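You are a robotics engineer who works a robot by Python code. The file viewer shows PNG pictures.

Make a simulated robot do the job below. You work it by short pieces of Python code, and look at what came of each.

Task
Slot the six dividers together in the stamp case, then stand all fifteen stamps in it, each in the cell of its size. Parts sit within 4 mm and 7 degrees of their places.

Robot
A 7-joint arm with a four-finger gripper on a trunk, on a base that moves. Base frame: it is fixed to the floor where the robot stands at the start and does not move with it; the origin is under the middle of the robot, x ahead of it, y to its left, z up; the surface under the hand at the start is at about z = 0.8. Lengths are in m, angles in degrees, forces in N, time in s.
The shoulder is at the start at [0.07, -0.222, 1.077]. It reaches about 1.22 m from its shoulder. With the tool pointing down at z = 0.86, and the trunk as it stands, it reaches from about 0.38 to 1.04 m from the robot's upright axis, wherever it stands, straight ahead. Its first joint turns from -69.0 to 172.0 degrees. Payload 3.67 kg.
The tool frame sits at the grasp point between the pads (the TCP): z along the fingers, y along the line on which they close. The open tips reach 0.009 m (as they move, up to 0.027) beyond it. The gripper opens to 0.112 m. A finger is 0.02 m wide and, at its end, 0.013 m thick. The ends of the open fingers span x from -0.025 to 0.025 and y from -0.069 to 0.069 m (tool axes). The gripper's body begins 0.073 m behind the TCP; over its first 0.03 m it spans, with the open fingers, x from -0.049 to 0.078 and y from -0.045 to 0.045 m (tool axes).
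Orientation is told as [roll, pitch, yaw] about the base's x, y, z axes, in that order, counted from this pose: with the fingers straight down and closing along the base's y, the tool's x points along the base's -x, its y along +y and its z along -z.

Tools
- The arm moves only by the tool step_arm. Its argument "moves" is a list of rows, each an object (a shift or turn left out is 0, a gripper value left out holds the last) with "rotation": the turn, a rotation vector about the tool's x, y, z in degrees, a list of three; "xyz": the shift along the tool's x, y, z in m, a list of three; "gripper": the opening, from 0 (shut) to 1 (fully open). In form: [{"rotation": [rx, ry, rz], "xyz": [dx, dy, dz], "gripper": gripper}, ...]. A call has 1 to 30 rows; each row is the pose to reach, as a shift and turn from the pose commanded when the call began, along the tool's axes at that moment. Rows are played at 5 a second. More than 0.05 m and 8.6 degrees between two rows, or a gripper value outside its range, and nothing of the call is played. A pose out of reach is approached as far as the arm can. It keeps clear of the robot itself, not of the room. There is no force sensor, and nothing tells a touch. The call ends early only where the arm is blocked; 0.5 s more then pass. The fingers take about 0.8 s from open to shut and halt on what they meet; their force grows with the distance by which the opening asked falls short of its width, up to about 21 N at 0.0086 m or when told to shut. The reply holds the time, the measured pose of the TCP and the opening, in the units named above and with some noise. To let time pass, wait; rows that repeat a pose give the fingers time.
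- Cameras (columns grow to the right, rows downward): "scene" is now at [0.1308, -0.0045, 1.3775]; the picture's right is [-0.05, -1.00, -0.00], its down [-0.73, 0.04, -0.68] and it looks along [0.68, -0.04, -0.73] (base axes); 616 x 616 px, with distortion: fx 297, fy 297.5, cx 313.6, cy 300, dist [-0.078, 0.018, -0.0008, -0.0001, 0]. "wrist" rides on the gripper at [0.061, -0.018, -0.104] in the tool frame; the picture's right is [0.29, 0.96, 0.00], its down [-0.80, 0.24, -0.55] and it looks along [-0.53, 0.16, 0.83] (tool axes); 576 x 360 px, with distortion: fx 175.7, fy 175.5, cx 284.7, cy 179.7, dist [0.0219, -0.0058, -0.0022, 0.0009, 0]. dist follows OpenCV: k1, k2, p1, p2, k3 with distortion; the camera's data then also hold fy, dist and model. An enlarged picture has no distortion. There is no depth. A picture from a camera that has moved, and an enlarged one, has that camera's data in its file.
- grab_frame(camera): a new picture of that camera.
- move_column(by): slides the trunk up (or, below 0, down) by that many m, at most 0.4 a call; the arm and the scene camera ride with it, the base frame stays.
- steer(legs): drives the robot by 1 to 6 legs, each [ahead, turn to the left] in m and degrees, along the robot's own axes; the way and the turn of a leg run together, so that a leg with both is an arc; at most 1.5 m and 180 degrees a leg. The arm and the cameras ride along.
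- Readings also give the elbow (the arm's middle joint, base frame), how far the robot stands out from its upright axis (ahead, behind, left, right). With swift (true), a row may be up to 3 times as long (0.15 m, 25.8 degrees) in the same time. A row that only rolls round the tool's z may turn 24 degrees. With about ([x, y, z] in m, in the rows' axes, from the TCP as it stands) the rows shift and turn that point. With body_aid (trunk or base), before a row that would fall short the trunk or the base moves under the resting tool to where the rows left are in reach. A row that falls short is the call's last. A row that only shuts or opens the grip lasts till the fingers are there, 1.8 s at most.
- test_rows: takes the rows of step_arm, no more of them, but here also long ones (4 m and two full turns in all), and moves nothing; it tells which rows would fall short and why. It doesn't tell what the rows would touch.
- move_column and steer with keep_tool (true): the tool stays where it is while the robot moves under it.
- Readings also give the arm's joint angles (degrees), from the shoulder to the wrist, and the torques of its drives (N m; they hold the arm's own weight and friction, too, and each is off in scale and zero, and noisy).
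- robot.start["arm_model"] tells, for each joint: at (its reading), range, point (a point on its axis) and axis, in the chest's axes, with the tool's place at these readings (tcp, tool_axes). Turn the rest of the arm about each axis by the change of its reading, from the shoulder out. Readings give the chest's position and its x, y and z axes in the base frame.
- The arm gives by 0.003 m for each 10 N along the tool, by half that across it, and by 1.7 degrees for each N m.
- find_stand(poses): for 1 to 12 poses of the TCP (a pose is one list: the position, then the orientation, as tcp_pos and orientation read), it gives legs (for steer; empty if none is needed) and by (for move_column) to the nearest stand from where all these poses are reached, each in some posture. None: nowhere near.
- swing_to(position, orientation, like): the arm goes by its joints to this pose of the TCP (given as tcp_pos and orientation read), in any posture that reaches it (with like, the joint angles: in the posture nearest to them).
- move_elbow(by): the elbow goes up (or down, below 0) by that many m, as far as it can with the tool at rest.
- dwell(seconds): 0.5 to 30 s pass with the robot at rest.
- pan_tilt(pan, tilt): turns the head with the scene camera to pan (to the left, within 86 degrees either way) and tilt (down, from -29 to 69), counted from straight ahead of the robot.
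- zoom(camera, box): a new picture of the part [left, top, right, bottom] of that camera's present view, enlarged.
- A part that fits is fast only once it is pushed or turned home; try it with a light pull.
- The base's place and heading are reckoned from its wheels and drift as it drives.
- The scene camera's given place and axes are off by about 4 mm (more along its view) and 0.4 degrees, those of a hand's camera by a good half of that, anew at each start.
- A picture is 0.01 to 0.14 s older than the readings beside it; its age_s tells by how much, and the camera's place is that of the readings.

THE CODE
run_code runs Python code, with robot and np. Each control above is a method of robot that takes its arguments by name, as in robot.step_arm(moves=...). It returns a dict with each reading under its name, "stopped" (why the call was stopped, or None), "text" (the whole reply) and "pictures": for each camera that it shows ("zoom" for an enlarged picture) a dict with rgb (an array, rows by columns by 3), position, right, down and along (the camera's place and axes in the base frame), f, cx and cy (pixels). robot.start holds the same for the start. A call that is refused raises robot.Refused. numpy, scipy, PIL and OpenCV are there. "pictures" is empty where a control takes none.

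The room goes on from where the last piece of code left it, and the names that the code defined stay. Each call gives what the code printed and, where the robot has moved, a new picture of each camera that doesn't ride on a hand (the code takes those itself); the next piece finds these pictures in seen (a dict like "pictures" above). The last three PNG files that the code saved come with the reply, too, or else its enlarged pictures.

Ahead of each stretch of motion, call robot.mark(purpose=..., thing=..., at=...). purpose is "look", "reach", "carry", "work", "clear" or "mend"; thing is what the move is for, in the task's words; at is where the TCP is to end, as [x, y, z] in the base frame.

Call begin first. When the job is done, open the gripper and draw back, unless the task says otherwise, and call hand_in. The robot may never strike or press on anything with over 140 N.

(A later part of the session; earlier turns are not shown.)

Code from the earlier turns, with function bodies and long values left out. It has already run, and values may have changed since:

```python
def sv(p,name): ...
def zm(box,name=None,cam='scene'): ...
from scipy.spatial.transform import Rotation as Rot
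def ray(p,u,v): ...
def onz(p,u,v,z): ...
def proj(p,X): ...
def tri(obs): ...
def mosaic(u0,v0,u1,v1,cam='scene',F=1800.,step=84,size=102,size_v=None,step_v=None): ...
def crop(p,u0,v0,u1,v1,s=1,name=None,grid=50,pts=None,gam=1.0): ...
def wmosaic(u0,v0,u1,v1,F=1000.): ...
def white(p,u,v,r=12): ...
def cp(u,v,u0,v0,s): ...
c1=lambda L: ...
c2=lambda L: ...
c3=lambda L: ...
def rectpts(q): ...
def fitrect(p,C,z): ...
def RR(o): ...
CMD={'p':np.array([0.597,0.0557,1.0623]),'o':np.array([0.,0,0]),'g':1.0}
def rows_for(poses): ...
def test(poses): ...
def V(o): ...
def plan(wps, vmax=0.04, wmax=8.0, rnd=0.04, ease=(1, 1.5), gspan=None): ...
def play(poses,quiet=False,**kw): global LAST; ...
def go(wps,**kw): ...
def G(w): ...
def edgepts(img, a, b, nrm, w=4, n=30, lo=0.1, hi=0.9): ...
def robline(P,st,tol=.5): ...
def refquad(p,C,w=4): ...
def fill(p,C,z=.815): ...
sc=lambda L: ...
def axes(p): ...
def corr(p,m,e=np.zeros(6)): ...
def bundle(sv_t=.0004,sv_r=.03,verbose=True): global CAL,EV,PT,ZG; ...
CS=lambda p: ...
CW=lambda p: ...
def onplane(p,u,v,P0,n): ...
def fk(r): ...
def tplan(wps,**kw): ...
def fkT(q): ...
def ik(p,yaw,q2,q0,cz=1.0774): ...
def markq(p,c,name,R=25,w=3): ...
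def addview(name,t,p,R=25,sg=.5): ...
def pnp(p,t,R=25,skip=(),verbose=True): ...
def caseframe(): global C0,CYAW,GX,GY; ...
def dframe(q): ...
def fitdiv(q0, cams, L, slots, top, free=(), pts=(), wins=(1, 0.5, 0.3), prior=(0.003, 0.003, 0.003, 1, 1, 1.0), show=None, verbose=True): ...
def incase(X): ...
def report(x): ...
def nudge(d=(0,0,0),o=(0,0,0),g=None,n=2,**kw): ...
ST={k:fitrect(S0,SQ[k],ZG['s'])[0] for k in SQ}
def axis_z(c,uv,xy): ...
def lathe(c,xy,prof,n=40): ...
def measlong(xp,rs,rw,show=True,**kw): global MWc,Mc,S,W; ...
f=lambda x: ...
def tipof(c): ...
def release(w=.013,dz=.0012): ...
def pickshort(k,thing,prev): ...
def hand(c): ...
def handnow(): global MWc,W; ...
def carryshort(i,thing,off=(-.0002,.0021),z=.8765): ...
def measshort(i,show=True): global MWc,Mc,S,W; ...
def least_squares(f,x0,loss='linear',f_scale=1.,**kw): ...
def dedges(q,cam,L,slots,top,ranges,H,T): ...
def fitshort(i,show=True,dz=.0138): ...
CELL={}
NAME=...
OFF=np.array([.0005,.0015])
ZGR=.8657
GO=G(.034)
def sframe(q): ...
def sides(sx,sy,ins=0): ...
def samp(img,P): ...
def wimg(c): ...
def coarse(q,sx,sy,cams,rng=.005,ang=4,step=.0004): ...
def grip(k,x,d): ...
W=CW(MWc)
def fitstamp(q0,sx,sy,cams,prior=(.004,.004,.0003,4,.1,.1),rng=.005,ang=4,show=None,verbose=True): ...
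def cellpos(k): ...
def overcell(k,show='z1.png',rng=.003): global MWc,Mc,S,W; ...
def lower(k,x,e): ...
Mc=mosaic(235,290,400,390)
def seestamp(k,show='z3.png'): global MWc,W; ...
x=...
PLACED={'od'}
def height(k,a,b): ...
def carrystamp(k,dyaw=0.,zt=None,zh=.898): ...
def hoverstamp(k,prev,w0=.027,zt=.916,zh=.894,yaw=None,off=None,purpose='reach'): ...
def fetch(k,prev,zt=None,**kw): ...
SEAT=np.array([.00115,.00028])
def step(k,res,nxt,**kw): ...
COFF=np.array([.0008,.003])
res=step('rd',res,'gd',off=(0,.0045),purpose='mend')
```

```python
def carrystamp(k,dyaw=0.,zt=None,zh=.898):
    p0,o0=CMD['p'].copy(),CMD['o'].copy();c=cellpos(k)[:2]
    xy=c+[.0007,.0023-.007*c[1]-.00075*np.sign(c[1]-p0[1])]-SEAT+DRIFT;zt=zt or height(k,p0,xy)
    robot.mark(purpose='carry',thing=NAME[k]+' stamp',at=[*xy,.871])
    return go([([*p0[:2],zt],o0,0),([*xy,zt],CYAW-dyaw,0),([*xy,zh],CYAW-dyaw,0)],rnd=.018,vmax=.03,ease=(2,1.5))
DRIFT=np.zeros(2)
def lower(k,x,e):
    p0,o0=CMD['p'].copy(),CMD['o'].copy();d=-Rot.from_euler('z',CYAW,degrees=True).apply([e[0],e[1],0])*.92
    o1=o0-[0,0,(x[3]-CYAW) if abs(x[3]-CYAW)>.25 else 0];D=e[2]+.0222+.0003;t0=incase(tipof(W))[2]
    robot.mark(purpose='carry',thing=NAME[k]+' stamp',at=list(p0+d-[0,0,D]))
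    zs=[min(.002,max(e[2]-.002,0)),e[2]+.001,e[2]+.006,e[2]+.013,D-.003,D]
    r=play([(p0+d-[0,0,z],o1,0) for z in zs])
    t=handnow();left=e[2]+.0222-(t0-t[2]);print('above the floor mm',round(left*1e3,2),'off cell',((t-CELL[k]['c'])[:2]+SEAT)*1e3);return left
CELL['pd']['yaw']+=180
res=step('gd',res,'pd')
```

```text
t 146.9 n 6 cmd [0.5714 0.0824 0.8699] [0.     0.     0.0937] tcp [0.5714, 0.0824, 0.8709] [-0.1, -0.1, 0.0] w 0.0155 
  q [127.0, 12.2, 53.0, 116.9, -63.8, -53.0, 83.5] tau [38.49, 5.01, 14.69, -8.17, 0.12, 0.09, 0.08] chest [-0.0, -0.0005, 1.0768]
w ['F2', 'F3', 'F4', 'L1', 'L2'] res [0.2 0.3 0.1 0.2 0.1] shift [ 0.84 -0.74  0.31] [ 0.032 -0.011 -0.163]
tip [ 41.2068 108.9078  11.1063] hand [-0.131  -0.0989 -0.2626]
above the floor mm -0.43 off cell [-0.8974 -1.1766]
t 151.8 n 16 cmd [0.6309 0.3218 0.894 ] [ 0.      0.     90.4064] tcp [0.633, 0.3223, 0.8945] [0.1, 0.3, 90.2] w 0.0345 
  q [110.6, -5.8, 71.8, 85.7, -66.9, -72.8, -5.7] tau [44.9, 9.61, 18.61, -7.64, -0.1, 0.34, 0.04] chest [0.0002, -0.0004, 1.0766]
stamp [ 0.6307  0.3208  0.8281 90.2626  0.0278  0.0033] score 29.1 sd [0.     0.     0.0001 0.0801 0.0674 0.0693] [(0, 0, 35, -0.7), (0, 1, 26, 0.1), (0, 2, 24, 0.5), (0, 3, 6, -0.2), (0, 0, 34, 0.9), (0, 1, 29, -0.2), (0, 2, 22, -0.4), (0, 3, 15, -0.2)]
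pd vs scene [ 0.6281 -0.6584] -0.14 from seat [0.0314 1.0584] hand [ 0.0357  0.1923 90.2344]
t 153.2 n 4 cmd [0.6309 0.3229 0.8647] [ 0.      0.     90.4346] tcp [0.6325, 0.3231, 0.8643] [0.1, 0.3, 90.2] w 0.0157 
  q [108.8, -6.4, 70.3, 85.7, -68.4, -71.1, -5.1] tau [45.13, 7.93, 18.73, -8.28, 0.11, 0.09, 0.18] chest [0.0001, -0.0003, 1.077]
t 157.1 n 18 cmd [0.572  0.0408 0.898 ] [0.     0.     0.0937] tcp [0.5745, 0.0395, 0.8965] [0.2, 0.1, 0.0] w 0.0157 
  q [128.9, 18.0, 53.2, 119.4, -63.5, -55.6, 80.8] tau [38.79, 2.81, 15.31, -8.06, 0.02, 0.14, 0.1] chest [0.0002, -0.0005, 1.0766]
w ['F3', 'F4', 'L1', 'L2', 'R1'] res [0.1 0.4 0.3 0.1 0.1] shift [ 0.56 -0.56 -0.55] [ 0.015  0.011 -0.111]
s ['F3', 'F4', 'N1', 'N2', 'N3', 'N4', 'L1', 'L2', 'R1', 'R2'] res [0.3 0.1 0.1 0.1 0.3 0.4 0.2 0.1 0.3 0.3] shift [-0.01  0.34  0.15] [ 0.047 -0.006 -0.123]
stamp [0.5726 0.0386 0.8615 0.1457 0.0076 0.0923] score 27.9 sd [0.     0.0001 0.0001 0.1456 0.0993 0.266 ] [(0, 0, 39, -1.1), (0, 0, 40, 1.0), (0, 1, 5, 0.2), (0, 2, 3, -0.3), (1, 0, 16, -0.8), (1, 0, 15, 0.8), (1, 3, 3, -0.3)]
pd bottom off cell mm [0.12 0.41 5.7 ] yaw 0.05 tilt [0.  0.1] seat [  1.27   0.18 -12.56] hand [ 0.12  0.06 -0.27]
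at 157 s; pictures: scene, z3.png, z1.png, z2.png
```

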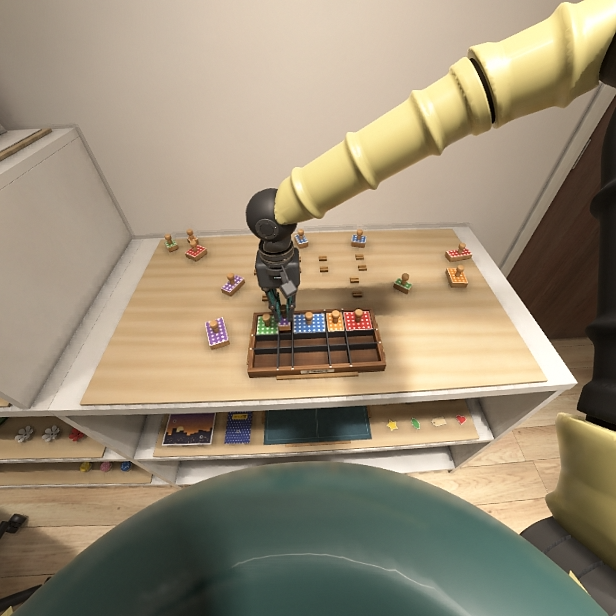

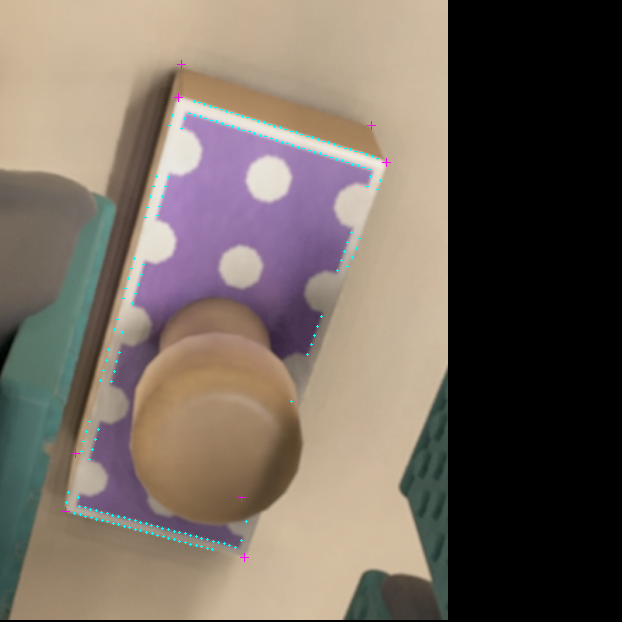

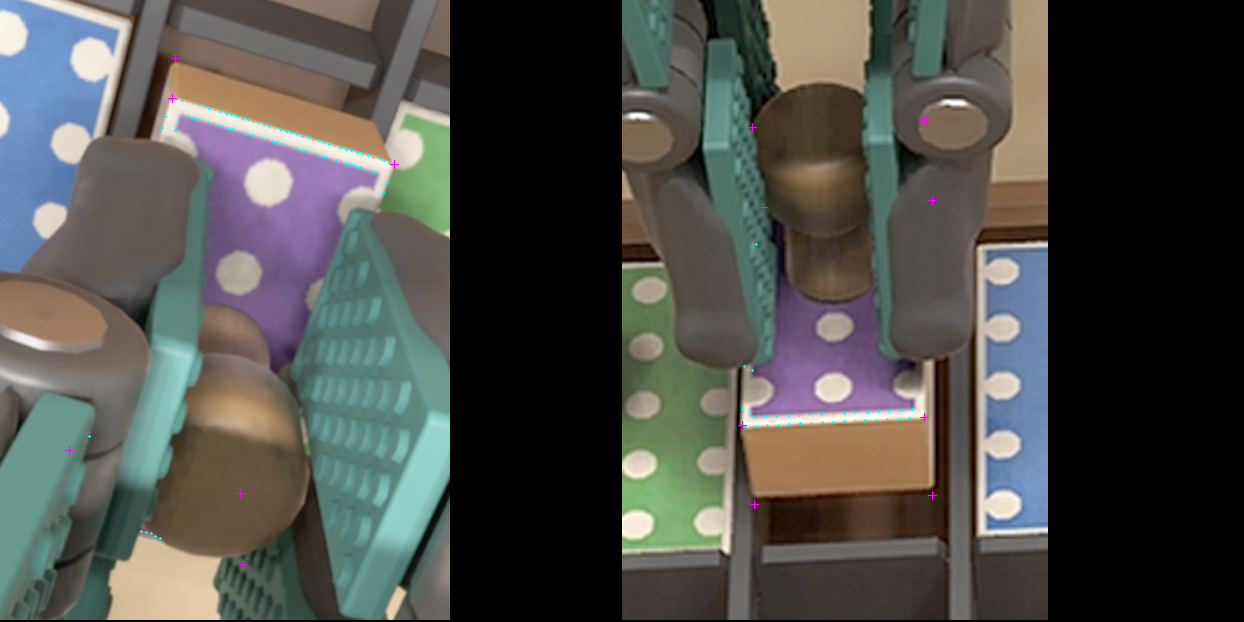

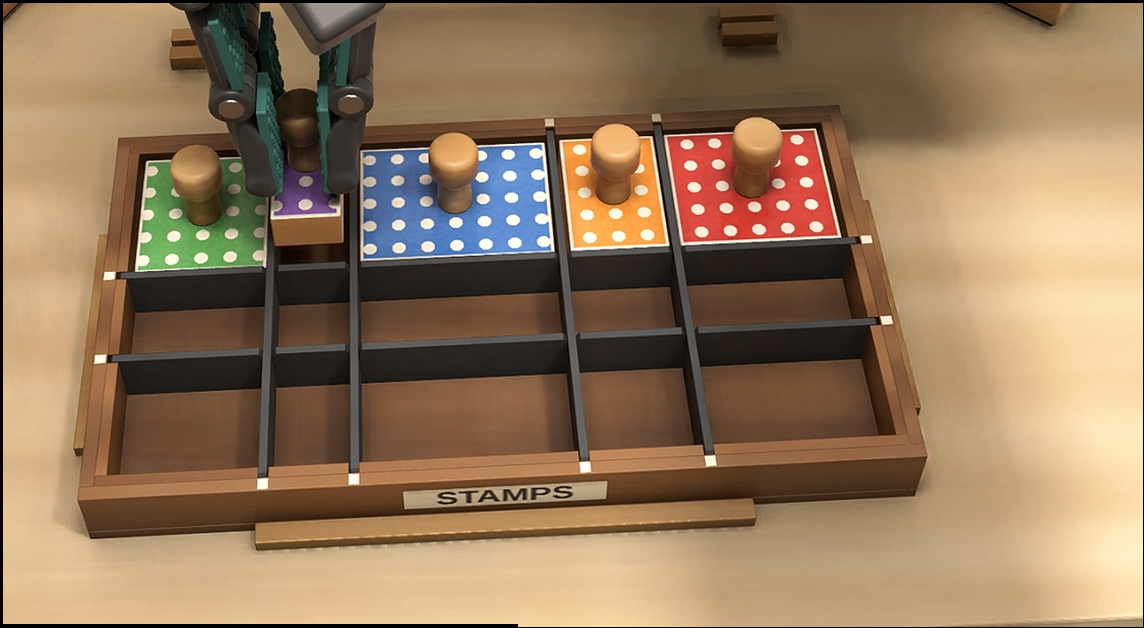

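```python
def lower(k,x,e):
    p0,o0=CMD['p'].copy(),CMD['o'].copy();d=-Rot.from_euler('z',CYAW,degrees=True).apply([e[0]*.75,e[1]*.65,0])
    o1=o0-[0,0,(x[3]-CYAW)*.8 if abs(x[3]-CYAW)>.3 else 0];D=e[2]+.0222+.0003;t0=incase(tipof(W))[2]
    robot.mark(purpose='carry',thing=NAME[k]+' stamp',at=list(p0+d-[0,0,D]))
    zs=[min(.002,max(e[2]-.002,0)),e[2]+.001,e[2]+.006,e[2]+.013,D-.003,D]
    r=play([(p0+d-[0,0,z],o1,0) for z in zs])
    t=handnow();left=e[2]+.0222-(t0-t[2]);print('above the floor mm',round(left*1e3,2),'off cell',((t-CELL[k]['c'])[:2]+SEAT)*1e3);return left
res=step('pd',res,'ph')
print(onz(CS(robot.start['pictures']['scene']),560,339,0.))
```

```text
t 158.6 n 6 cmd [0.5719 0.0405 0.8698] [0.     0.     0.0937] tcp [0.5725, 0.0389, 0.8701] [0.2, 0.1, 0.1] w 0.0157 
  q [127.2, 17.1, 51.6, 119.7, -66.1, -53.4, 82.2] tau [37.52, 2.52, 15.19, -7.45, 0.2, 0.08, 0.04] chest [-0.0003, -0.0, 1.0775]
w ['F3', 'F4', 'L1', 'L2'] res [0.1 0.1 0.1 0.1] shift [ 0.6  -0.28  0.17] [ 0.021 -0.009 -0.288]
tip [41.4091 66.6213 11.0657] hand [ 0.1289 -0.0205 -0.1885]
above the floor mm 0.71 off cell [-0.6951 -0.2469]
t 162.1 n 12 cmd [0.7244 0.1861 0.894 ] [ 0.      0.     58.7065] tcp [0.7258, 0.186, 0.8928] [0.1, 0.1, 58.8] w 0.0333 
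  q [112.5, 5.7, 65.2, 87.7, -65.2, -70.4, 13.7] tau [48.2, 5.61, 18.04, -9.37, 0.18, 0.17, 0.12] chest [-0.0001, 0.0002, 1.0775]
stamp [ 0.7247  0.1856  0.829  58.4951 -0.0155 -0.0055] score 15.0 sd [0.0001 0.0001 0.0003 0.0868 0.0694 0.0698] [(0, 0, 34, -0.7), (0, 1, 7, 0.5), (0, 3, 4, -0.3), (0, 0, 32, 1.0), (0, 1, 9, 0.3), (0, 3, 3, 0.0)]
ph vs scene [ 0.454  -0.1477] -0.21 from seat [0.7166 1.0533] hand [-0.0484  0.1735 58.8279]
t 163.6 n 4 cmd [0.7251 0.1871 0.8666] [ 0.      0.     58.3737] tcp [0.7269, 0.1868, 0.8672] [0.1, 0.1, 58.4] w 0.0158 
  q [111.3, 5.0, 63.6, 87.5, -65.8, -68.4, 14.3] tau [48.43, 4.89, 18.09, -8.24, 0.11, 0.12, -0.03] chest [-0.0003, -0.0, 1.0776]
t 167.8 n 19 cmd [ 0.5231 -0.1296  0.898 ] [0.     0.     0.0937] tcp [0.5232, -0.1293, 0.8983] [0.0, 0.0, 0.1] w 0.0158 
  q [134.5, 39.0, 45.7, 133.3, -71.7, -59.6, 75.8] tau [31.68, -8.08, 15.86, -6.61, 0.12, -0.06, 0.03] chest [-0.0004, -0.0013, 1.0767]
w ['F1', 'N1', 'N2', 'N3', 'N4', 'L1', 'L2', 'R2'] res [0.3 0.2 0.1 0.1 0.  0.1 0.2 0.1] shift [ 0.23 -0.87  0.45] [ 0.032 -0.032 -0.23 ]
s ['F1', 'F2', 'F3', 'F4', 'N1', 'N2', 'N3', 'N4', 'L1', 'L2', 'R1', 'R2'] res [0.3 0.3 0.1 0.1 0.1 0.1 0.2 0.3 0.1 0.1 0.4 0.3] shift [0.02 0.23 0.18] [ 0.039 -0.011 -0.156]
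stamp [ 0.5229 -0.1327  0.8605  0.1868 -0.1299  0.2296] score 34.9 sd [0.0001 0.     0.0001 0.1127 0.1075 0.1631] [(0, 0, 18, -0.9), (0, 2, 18, 0.6), (0, 0, 17, 1.3), (0, 2, 20, -0.8), (1, 0, 24, -0.8), (1, 1, 4, -0.2), (1, 2, 10, -0.4), (1, 3, 15, -0.2), (1, 0, 24, 0.9), (1, 1, 5, 0.6), (1, 2, 10, -0.4), (1, 3, 16, 0.7)]
ph bottom off cell mm [-0.54  0.63  4.75] yaw 0.09 tilt [-0.1  0.2] seat [  0.98   0.24 -14.49] hand [ 0.05 -0.04 -0.12]
[ 1.0292 -1.4926  0.    ]
at 168 s; pictures: scene, z3.png, z1.png, z2.png
```

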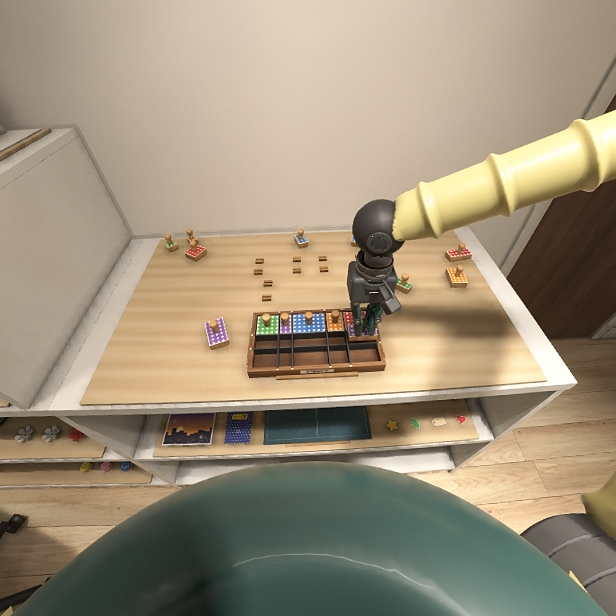

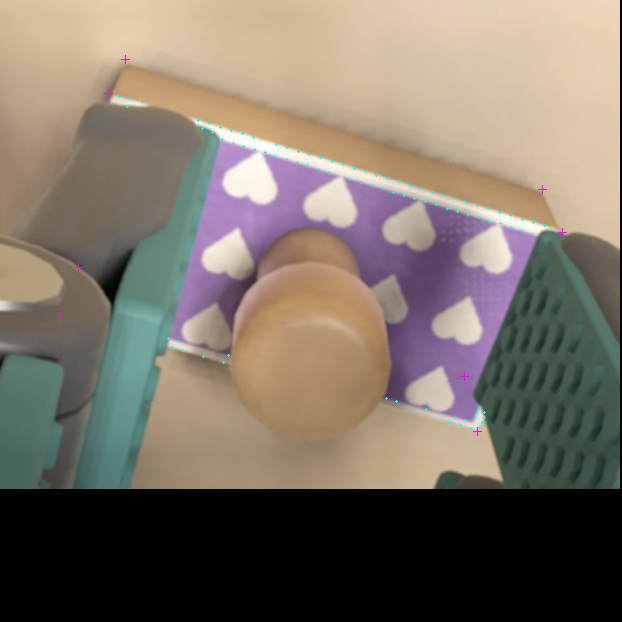

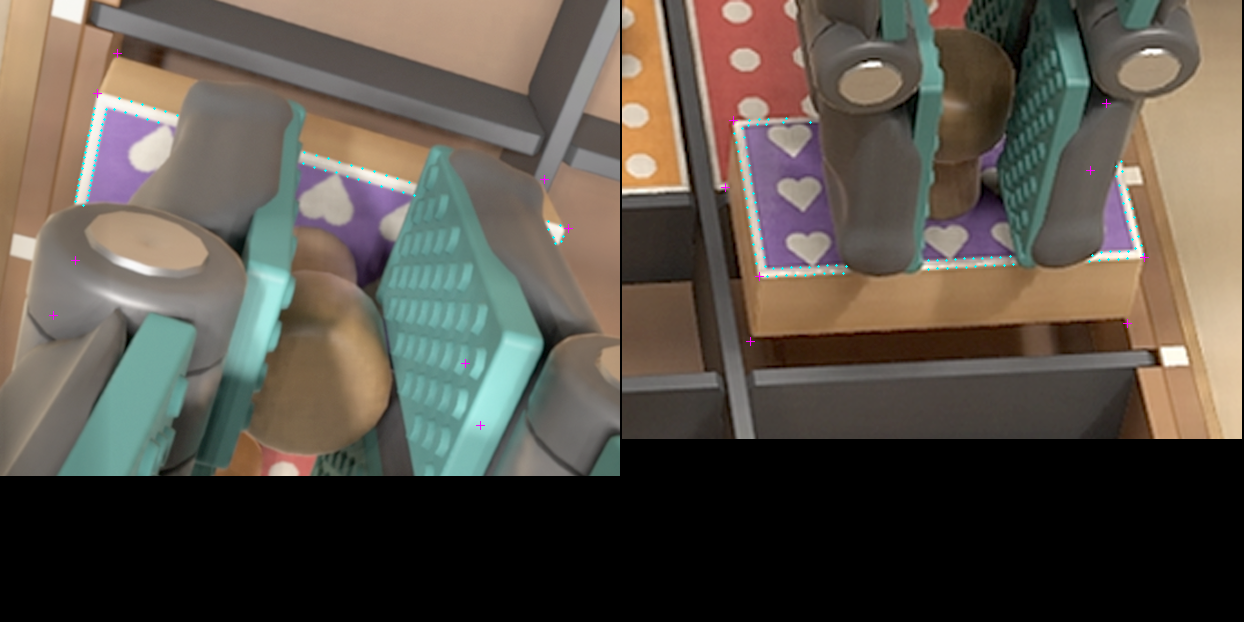

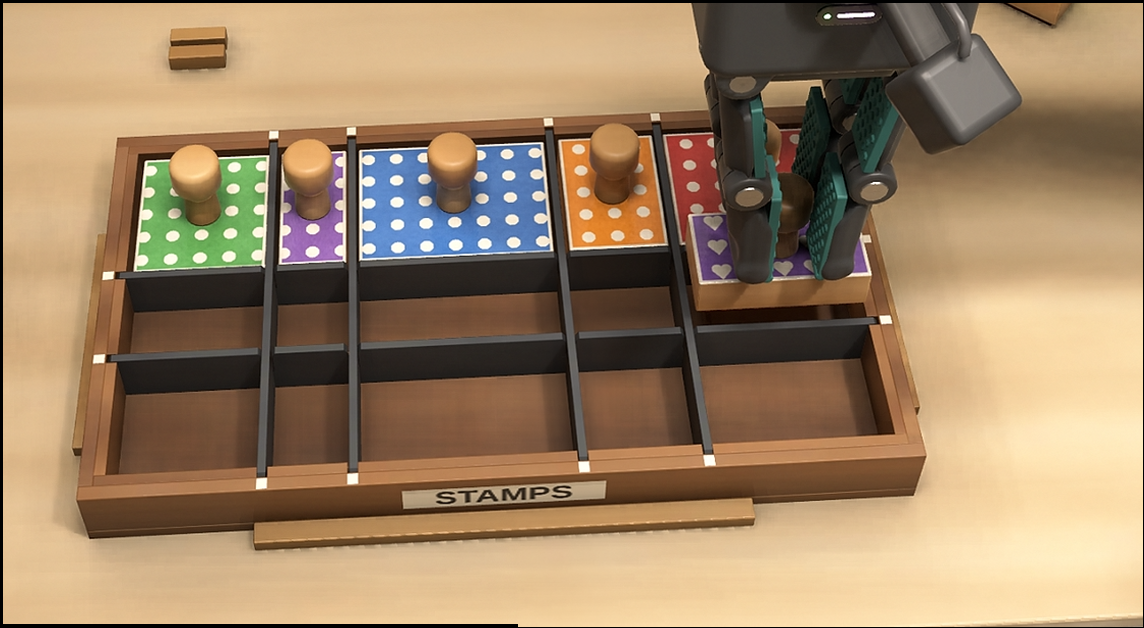

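```python
res=step('ph',res,'rh',off=(0,.004))
```

```text
t 169.2 n 6 cmd [ 0.5235 -0.13    0.8708] [0.     0.     0.0937] tcp [0.5246, -0.1308, 0.8712] [0.0, -0.1, 0.2] w 0.0158 
  q [132.1, 38.3, 44.4, 133.5, -75.2, -57.5, 77.6] tau [30.06, -8.02, 13.87, -4.64, 0.19, 0.21, 0.05] chest [-0.0002, -0.0009, 1.0788]
w ['F4', 'N2', 'N3', 'N4', 'L1', 'L2', 'R1', 'R2'] res [0.2 0.1 0.2 0.  0.  0.1 0.1 0.3] shift [ 0.56 -0.73  0.09] [ 0.035  0.099 -0.166]
tip [  -7.0484 -104.1578   12.6071] hand [ 0.0771 -0.0636 -0.0857]
above the floor mm 0.32 off cell [0.0647 0.4347]
t 174.1 n 16 cmd [ 0.8206 -0.4801  0.894 ] [0.     0.     9.6603] tcp [0.8214, -0.4792, 0.8935] [0.1, 0.2, 9.9] w 0.0338 
  q [123.1, 50.7, 42.0, 83.5, -66.4, -72.8, 10.5] tau [41.21, -15.93, 19.12, -8.27, 0.25, 0.06, 0.06] chest [-0.0, -0.0013, 1.0787]
stamp [ 0.8201 -0.4821  0.8292  9.52   -0.0175 -0.0038] score 20.3 sd [0.0001 0.     0.0003 0.0615 0.0694 0.0697] [(0, 0, 40, -0.6), (0, 1, 12, -0.1), (0, 2, 13, 0.4), (0, 0, 34, 0.9), (0, 1, 11, 0.3), (0, 2, 13, -0.6)]
rh vs scene [-1.5884  1.5493] -0.14 from seat [ 0.1714 -2.3091] hand [0.0805 0.1495 9.8764]
t 175.8 n 4 cmd [ 0.8208 -0.4824  0.867 ] [0.     0.     9.3038] tcp [0.8212, -0.4826, 0.8666] [0.1, 0.0, 9.4] w 0.0155 
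  q [121.2, 51.0, 41.9, 83.5, -67.2, -70.8, 11.0] tau [40.86, -14.97, 19.81, -7.81, 0.02, 0.25, -0.02] chest [-0.0003, -0.0004, 1.0768]
t 181.8 n 25 cmd [ 0.5229 -0.0155  0.898 ] [0.     0.     0.0937] tcp [0.524, -0.0154, 0.8976] [0.2, 0.3, 0.2] w 0.0155 
  q [131.9, 24.4, 51.3, 128.6, -66.7, -54.7, 83.2] tau [34.01, -0.9, 14.65, -8.16, 0.07, 0.27, 0.01] chest [0.0017, -0.0013, 1.0778]
w ['F4', 'N1', 'N2', 'N3', 'N4', 'L1', 'L2', 'R1', 'R2'] res [0.4 0.3 0.2 0.2 0.  0.4 0.1 0.1 0.2] shift [-1.08 -0.07  1.31] [ 0.031 -0.015 -0.046]
s ['F1', 'F2', 'F4', 'N1', 'N2', 'N3', 'N4', 'L1', 'L2', 'R1', 'R2'] res [0.4 0.3 0.1 0.1 0.2 0.2 0.3 0.1 0.1 0.2 0.3] shift [0.  0.3 0.1] [ 0.046 -0.008 -0.133]
stamp [ 0.5221 -0.0168  0.8613  0.2879 -0.0267  0.2239] score 39.8 sd [0.     0.     0.0001 0.0808 0.0987 0.1386] [(0, 0, 21, -0.3), (0, 2, 28, 0.7), (0, 3, 3, 0.3), (0, 0, 16, 1.7), (0, 2, 25, -0.4), (0, 3, 7, -0.6), (1, 0, 26, -0.8), (1, 1, 8, 0.1), (1, 2, 10, 0.2), (1, 3, 10, -0.6), (1, 0, 26, 0.1), (1, 1, 10, 0.9), (1, 2, 10, -0.1), (1, 3, 10, -0.6)]
rh bottom off cell mm [-1.25  0.15  5.53] yaw 0.19 tilt [-0.   0.2] seat [  0.72   0.3  -13.84] hand [0.27 0.25 0.01]
at 182 s; pictures: scene, z3.png, z1.png, z2.png
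```

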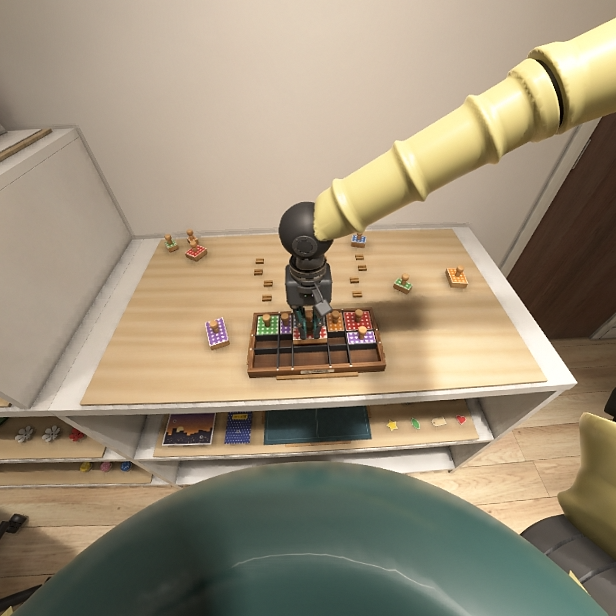

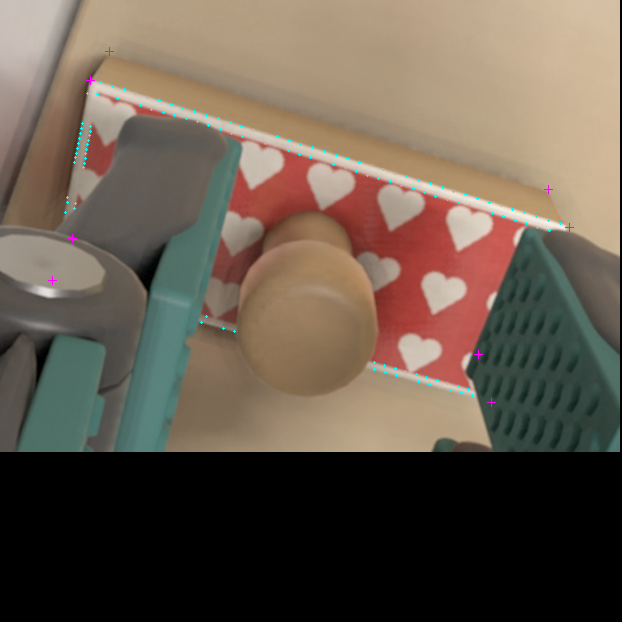

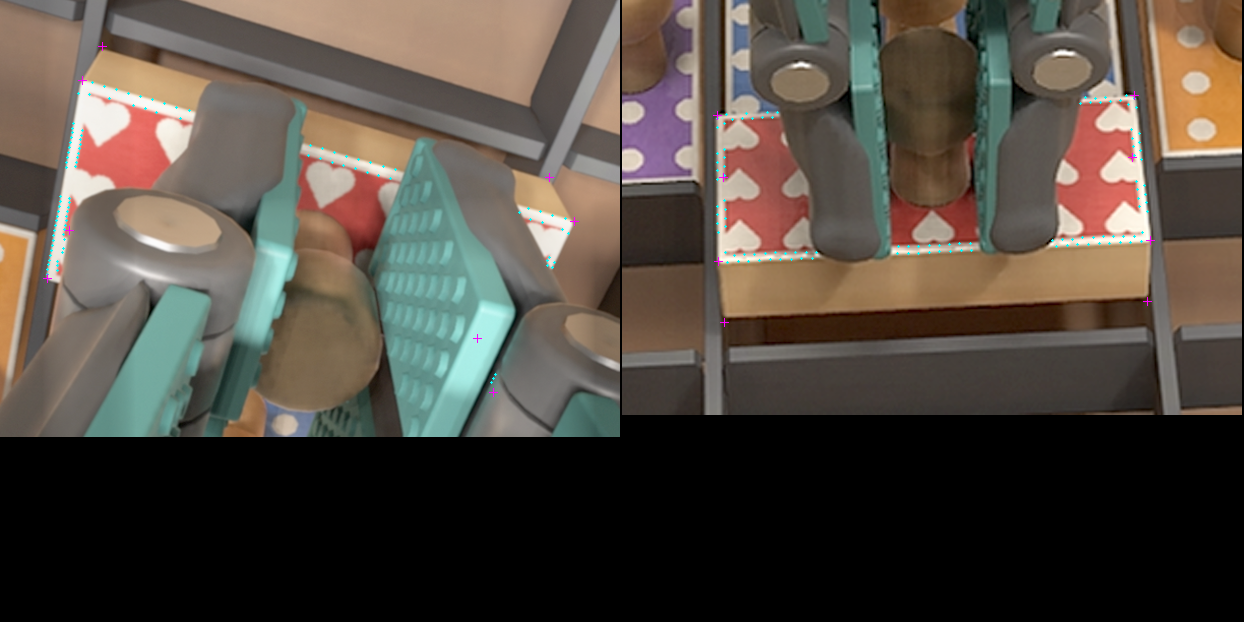

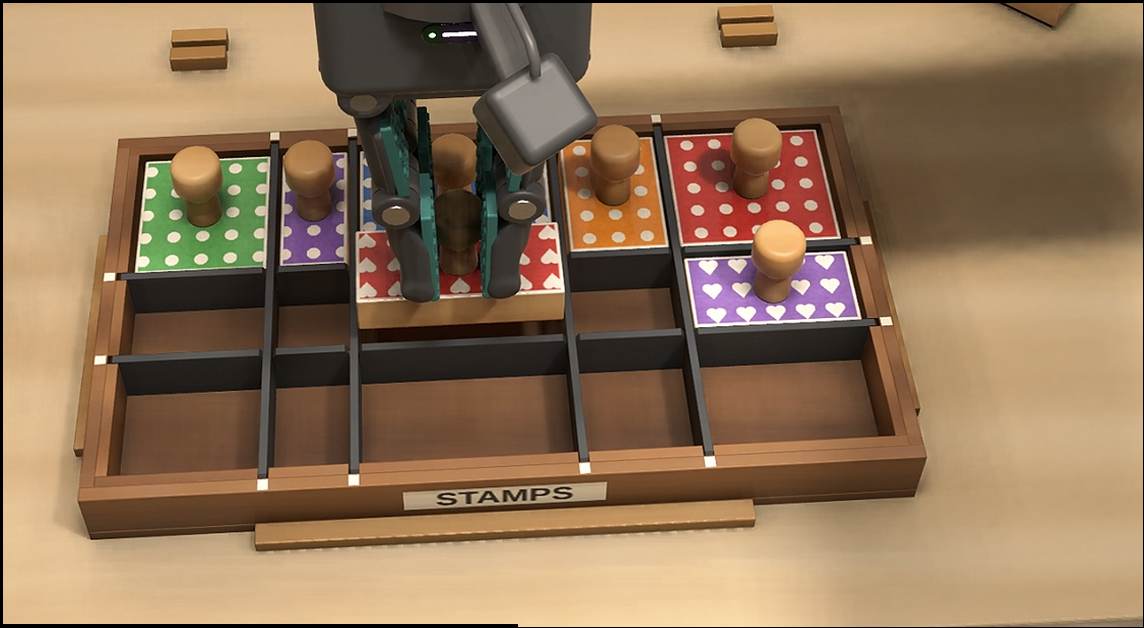

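```python
DRIFT=np.array([.0004,0]);res=step('rh',res,'bh',off=(0,.0015))
```

```text
t 183.3 n 6 cmd [ 0.5238 -0.0156  0.87  ] [0.     0.     0.0937] tcp [0.5254, -0.0157, 0.8715] [0.1, -0.2, 0.4] w 0.0155 
  q [130.1, 23.1, 49.5, 128.9, -70.3, -52.5, 85.4] tau [32.25, -0.17, 14.59, -6.9, 0.16, 0.33, 0.13] chest [-0.0009, -0.0014, 1.077]
w ['F4', 'N1', 'N2', 'N3', 'L1', 'L2', 'R1', 'R2'] res [0.3 0.4 0.2 0.2 0.2 0.2 0.  0.2] shift [ 0.98 -0.24  0.38] [-0.046 -0.054 -0.154]
tip [-6.242  10.7846 11.9244] hand [ 0.1059 -0.1698  0.0013]
above the floor mm 0.28 off cell [ 0.871  -0.9924]
t 187.2 n 14 cmd [ 0.9179 -0.0016  0.894 ] [  0.      0.    -72.611] tcp [0.9192, -0.001, 0.8946] [-0.1, 0.2, -72.5] w 0.0343 
  q [115.3, 7.7, 44.6, 66.2, -46.6, -67.6, 111.5] tau [55.26, 2.95, 13.17, -13.84, 0.02, 0.15, 0.05] chest [0.0003, 0.0004, 1.0775]
stamp [  0.9175  -0.0045   0.8293 -72.5451  -0.0218   0.0055] score 15.7 sd [0.0001 0.0001 0.0003 0.1195 0.0693 0.0697] [(0, 0, 21, -1.0), (0, 1, 9, 0.6), (0, 3, 13, -0.5), (0, 0, 17, 0.9), (0, 1, 11, -0.0), (0, 3, 14, 0.4)]
bh vs scene [-0.9787 -0.3623] 0.07 from seat [-0.0172 -2.1218] hand [ -0.0778   0.1895 -72.6586]
t 188.7 n 4 cmd [ 0.9179 -0.0037  0.8664] [  0.       0.     -72.4975] tcp [0.9198, -0.002, 0.8672] [-0.1, 0.2, -72.5] w 0.0153 
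  q [114.0, 7.4, 43.4, 66.4, -46.7, -65.6, 111.3] tau [54.7, 2.89, 13.51, -12.7, 0.02, 0.26, 0.11] chest [0.0002, 0.0004, 1.0776]
t 193.0 n 20 cmd [0.5231 0.0821 0.898 ] [0.     0.     0.0937] tcp [0.5241, 0.0817, 0.8981] [0.0, 0.1, 0.3] w 0.0153 
  q [129.5, 13.6, 56.3, 122.3, -63.4, -54.0, 87.9] tau [37.12, 4.16, 15.34, -8.03, -0.01, 0.19, 0.18] chest [0.0002, 0.0005, 1.0773]
w ['F2', 'F3', 'F4', 'N1', 'N2', 'L2'] res [0.3 0.3 0.1 0.3 0.4 0.1] shift [1.43 0.47 0.69] [ 0.084  0.021 -0.146]
s ['F1', 'F2', 'F3', 'F4', 'N1', 'N2', 'N3', 'N4', 'L2', 'R1', 'R2'] res [0.3 0.3 0.2 0.  0.2 0.1 0.2 0.4 0.1 0.2 0.3] shift [-0.    0.31  0.11] [ 0.046 -0.006 -0.14 ]
stamp [0.5231 0.0804 0.8595 0.0118 0.0034 0.277 ] score 19.8 sd [0.0001 0.     0.0001 0.1621 0.1135 0.2379] [(0, 0, 15, -0.1), (0, 2, 10, 1.1), (0, 0, 9, 1.5), (0, 2, 9, -0.4), (1, 0, 19, -0.9), (1, 2, 9, 0.3), (1, 3, 3, -0.5), (1, 0, 17, 0.4), (1, 1, 3, 1.3), (1, 2, 8, -0.9)]
bh bottom off cell mm [-0.12 -0.87  3.69] yaw -0.08 tilt [0.  0.3] seat [  1.08   0.35 -15.34] hand [ 0.11  0.12 -0.06]
at 193 s; pictures: scene, z3.png, z1.png, z2.png
```

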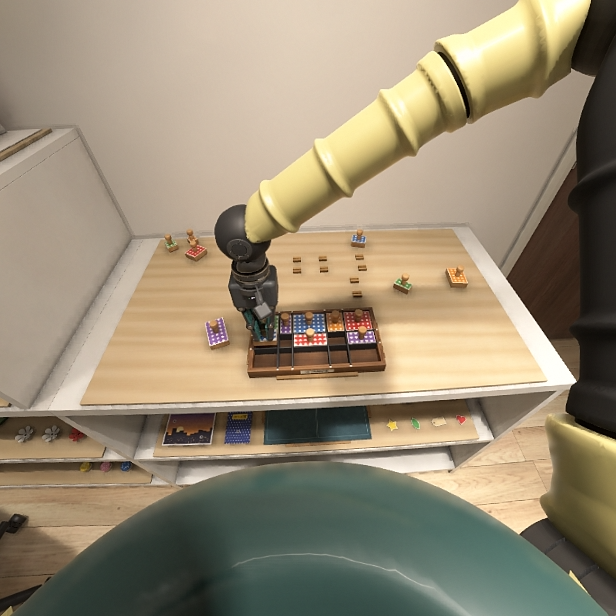

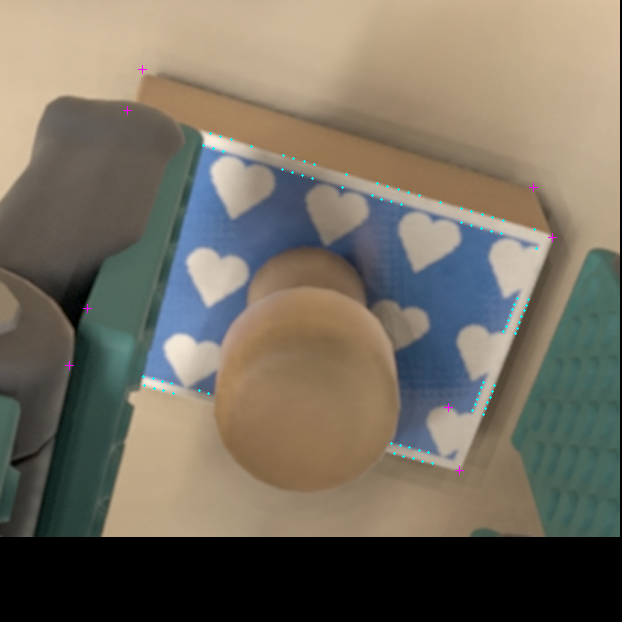

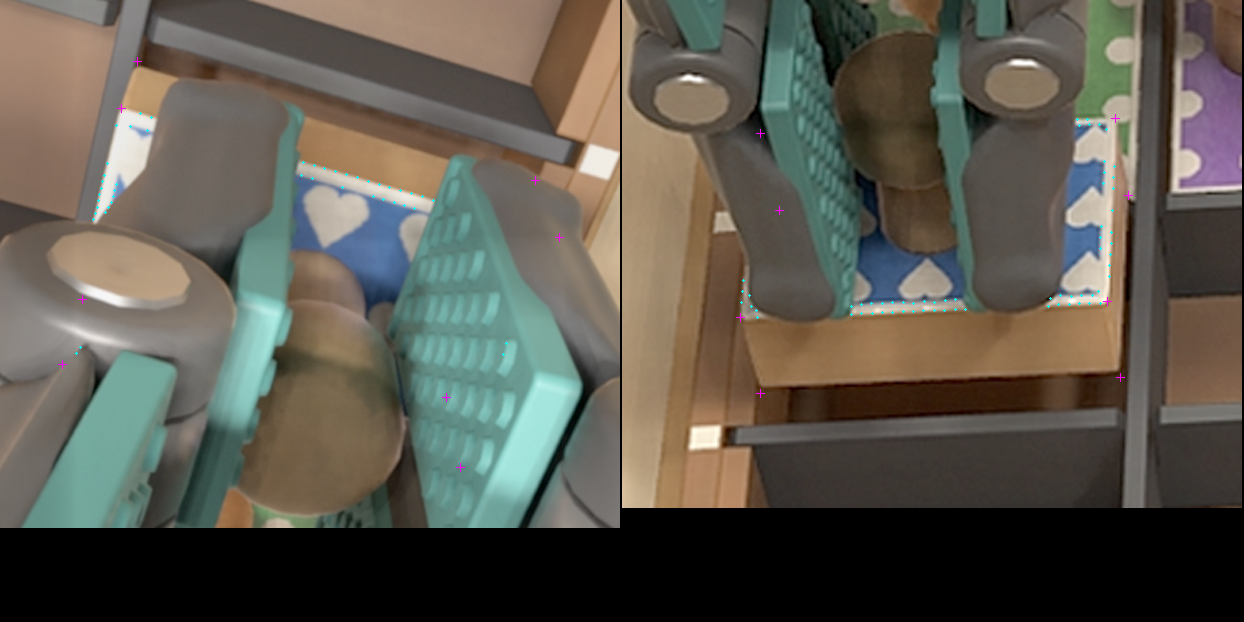

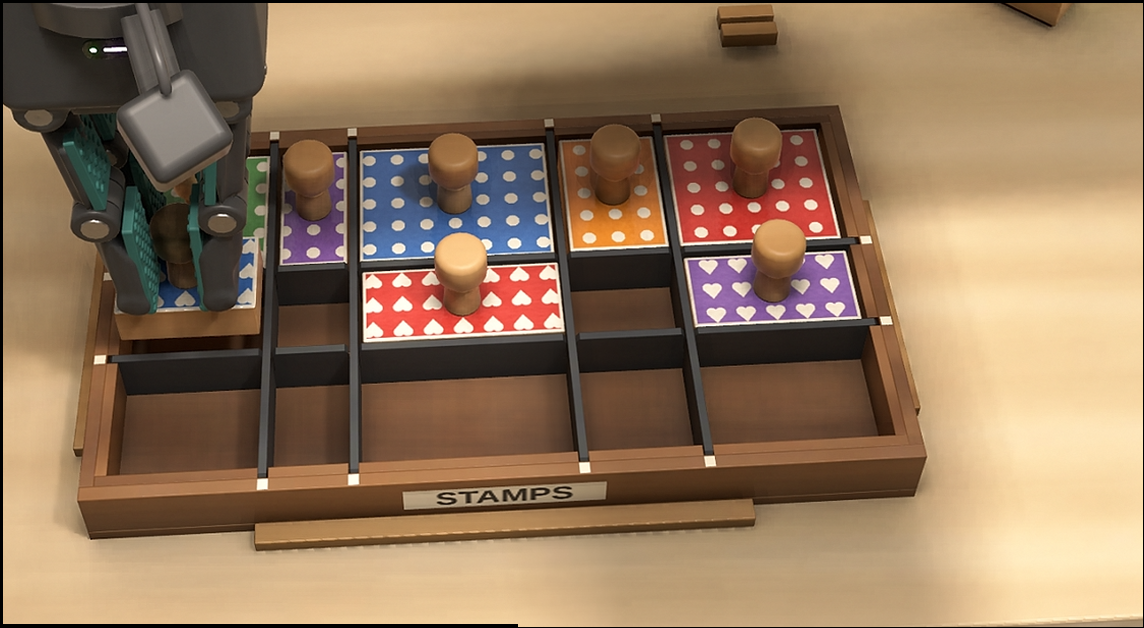

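```python
def lower(k,x,e):
    p0,o0=CMD['p'].copy(),CMD['o'].copy();d=-Rot.from_euler('z',CYAW,degrees=True).apply([e[0]*.67,e[1]*.67,0])
    ff=.0007 if p0[1]>ST[k][1] else 0.
    o1=o0-[0,0,(x[3]-CYAW)*.8 if abs(x[3]-CYAW)>.3 else 0];D=e[2]+.0222+.0003;t0=incase(tipof(W))[2]
    robot.mark(purpose='carry',thing=NAME[k]+' stamp',at=list(p0+d-[0,0,D]))
    zs=[min(.002,max(e[2]-.002,0)),e[2]+.001,e[2]+.006,e[2]+.013,D-.003,D]
    r=play([(p0+d+[0,ff*min(1,.3+z/.015),-z],o1,0) for z in zs])
    t=handnow();left=e[2]+.0222-(t0-t[2]);print('above the floor mm',round(left*1e3,2),'off cell',((t-CELL[k]['c'])[:2]+SEAT)*1e3);return left
print(test([([.563,.204,.916],-70.6),([.563,.204,.866],-70.6)]))
```

```text
every row is in reach
at 193 s; pictures: scene
```

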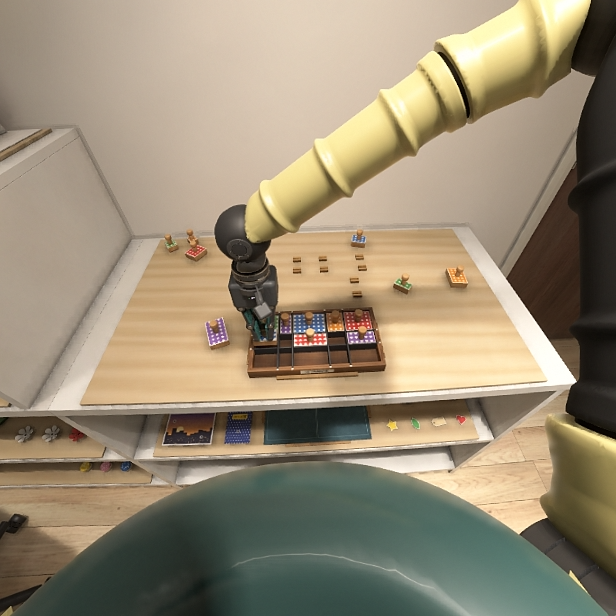

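```python
res=step('bh',res,'ps',off=(.001,.002))
```

```text
t 194.6 n 6 cmd [0.5232 0.0834 0.8718] [0.     0.     0.0937] tcp [0.5239, 0.0846, 0.8713] [-0.1, 0.2, 0.3] w 0.0153 
  q [127.7, 12.5, 55.0, 122.3, -66.0, -52.3, 89.5] tau [36.68, 4.82, 14.2, -8.12, -0.01, 0.09, 0.14] chest [0.0001, 0.0006, 1.0775]
w ['F2', 'F3', 'F4', 'N1', 'N2', 'L2'] res [1.  0.1 0.1 0.1 0.1 0.4] shift [ 0.37 -0.1   1.48] [ 0.039  0.005 -0.232]
tip [ -6.9449 110.7679  12.3889] hand [ 0.0796  0.1423 -0.0932]
above the floor mm -0.75 off cell [0.1682 0.6835]
t 198.3 n 13 cmd [0.5634 0.205  0.894 ] [  0.       0.     -70.5764] tcp [0.564, 0.2071, 0.8949] [-0.1, 0.0, -70.6] w 0.0338 
  q [134.7, -5.0, 50.8, 107.0, -44.1, -47.3, 146.8] tau [35.85, 14.87, 12.19, -11.58, 0.17, 0.28, -0.04] chest [0.0021, -0.0008, 1.0769]
stamp [  0.5638   0.2016   0.8279 -70.3902   0.0916  -0.0027] score 19.8 sd [0.     0.0001 0.0001 0.0656 0.0662 0.0694] [(0, 0, 31, -0.5), (0, 1, 14, -0.5), (0, 2, 16, 0.4), (0, 3, 4, -1.1), (0, 0, 33, 1.1), (0, 1, 14, -0.7), (0, 2, 16, -0.2), (0, 3, 5, -0.7)]
ps vs scene [ 0.8264 -0.4235] 0.19 from seat [ 0.1807 -2.3218] hand [ -0.1967  -0.0163 -70.3971]
t 199.8 n 4 cmd [0.5635 0.2027 0.8653] [  0.       0.     -70.5694] tcp [0.5649, 0.2033, 0.8655] [-0.1, 0.0, -70.5] w 0.0153 
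  q [133.1, -6.1, 49.2, 107.4, -45.8, -44.7, 147.8] tau [36.69, 13.61, 12.46, -11.6, 0.18, 0.04, 0.08] chest [0.0007, -0.0008, 1.0766]
t 203.5 n 16 cmd [ 0.48   -0.0141  0.898 ] [0.     0.     0.0937] tcp [0.4816, -0.0146, 0.8977] [0.0, -0.2, 0.3] w 0.0153 
  q [133.5, 24.0, 52.1, 133.9, -68.5, -53.2, 89.0] tau [32.54, -1.0, 13.44, -7.19, 0.18, 0.16, 0.14] chest [0.0005, -0.0009, 1.0762]
w ['F2', 'F4', 'N1', 'N2', 'N3', 'N4', 'L2', 'R1', 'R2'] res [0.3 0.4 0.3 0.1 0.  0.1 0.2 0.3 0.2] shift [-0.23 -0.73  0.64] [ 0.058 -0.065 -0.129]
s ['F1', 'F4', 'N1', 'N2', 'N3', 'N4', 'L1', 'L2', 'R1', 'R2'] res [0.5 0.1 0.  0.1 0.2 0.3 0.2 0.2 0.4 0.4] shift [0.07 0.14 0.03] [ 0.032 -0.008 -0.14 ]
stamp [ 0.4794 -0.0165  0.8612 -4.3857 -0.2504  0.3126] score 41.0 sd [0.     0.     0.0001 0.0601 0.1164 0.1418] [(0, 0, 24, -0.4), (0, 2, 24, 0.8), (0, 3, 8, -0.1), (0, 0, 26, 1.6), (0, 2, 26, -0.6), (0, 3, 10, 0.0), (1, 0, 35, -0.9), (1, 2, 18, 0.7), (1, 3, 19, -0.6), (1, 0, 33, 0.8), (1, 2, 17, -0.0), (1, 3, 17, -0.2)]
ps bottom off cell mm [-0.57  0.58  5.42] yaw -4.48 tilt [-0.3  0.3] seat [  1.14   0.38 -13.09] hand [ 0.16 -0.18 -0.03]
at 203 s; pictures: scene, z3.png, z1.png, z2.png
```

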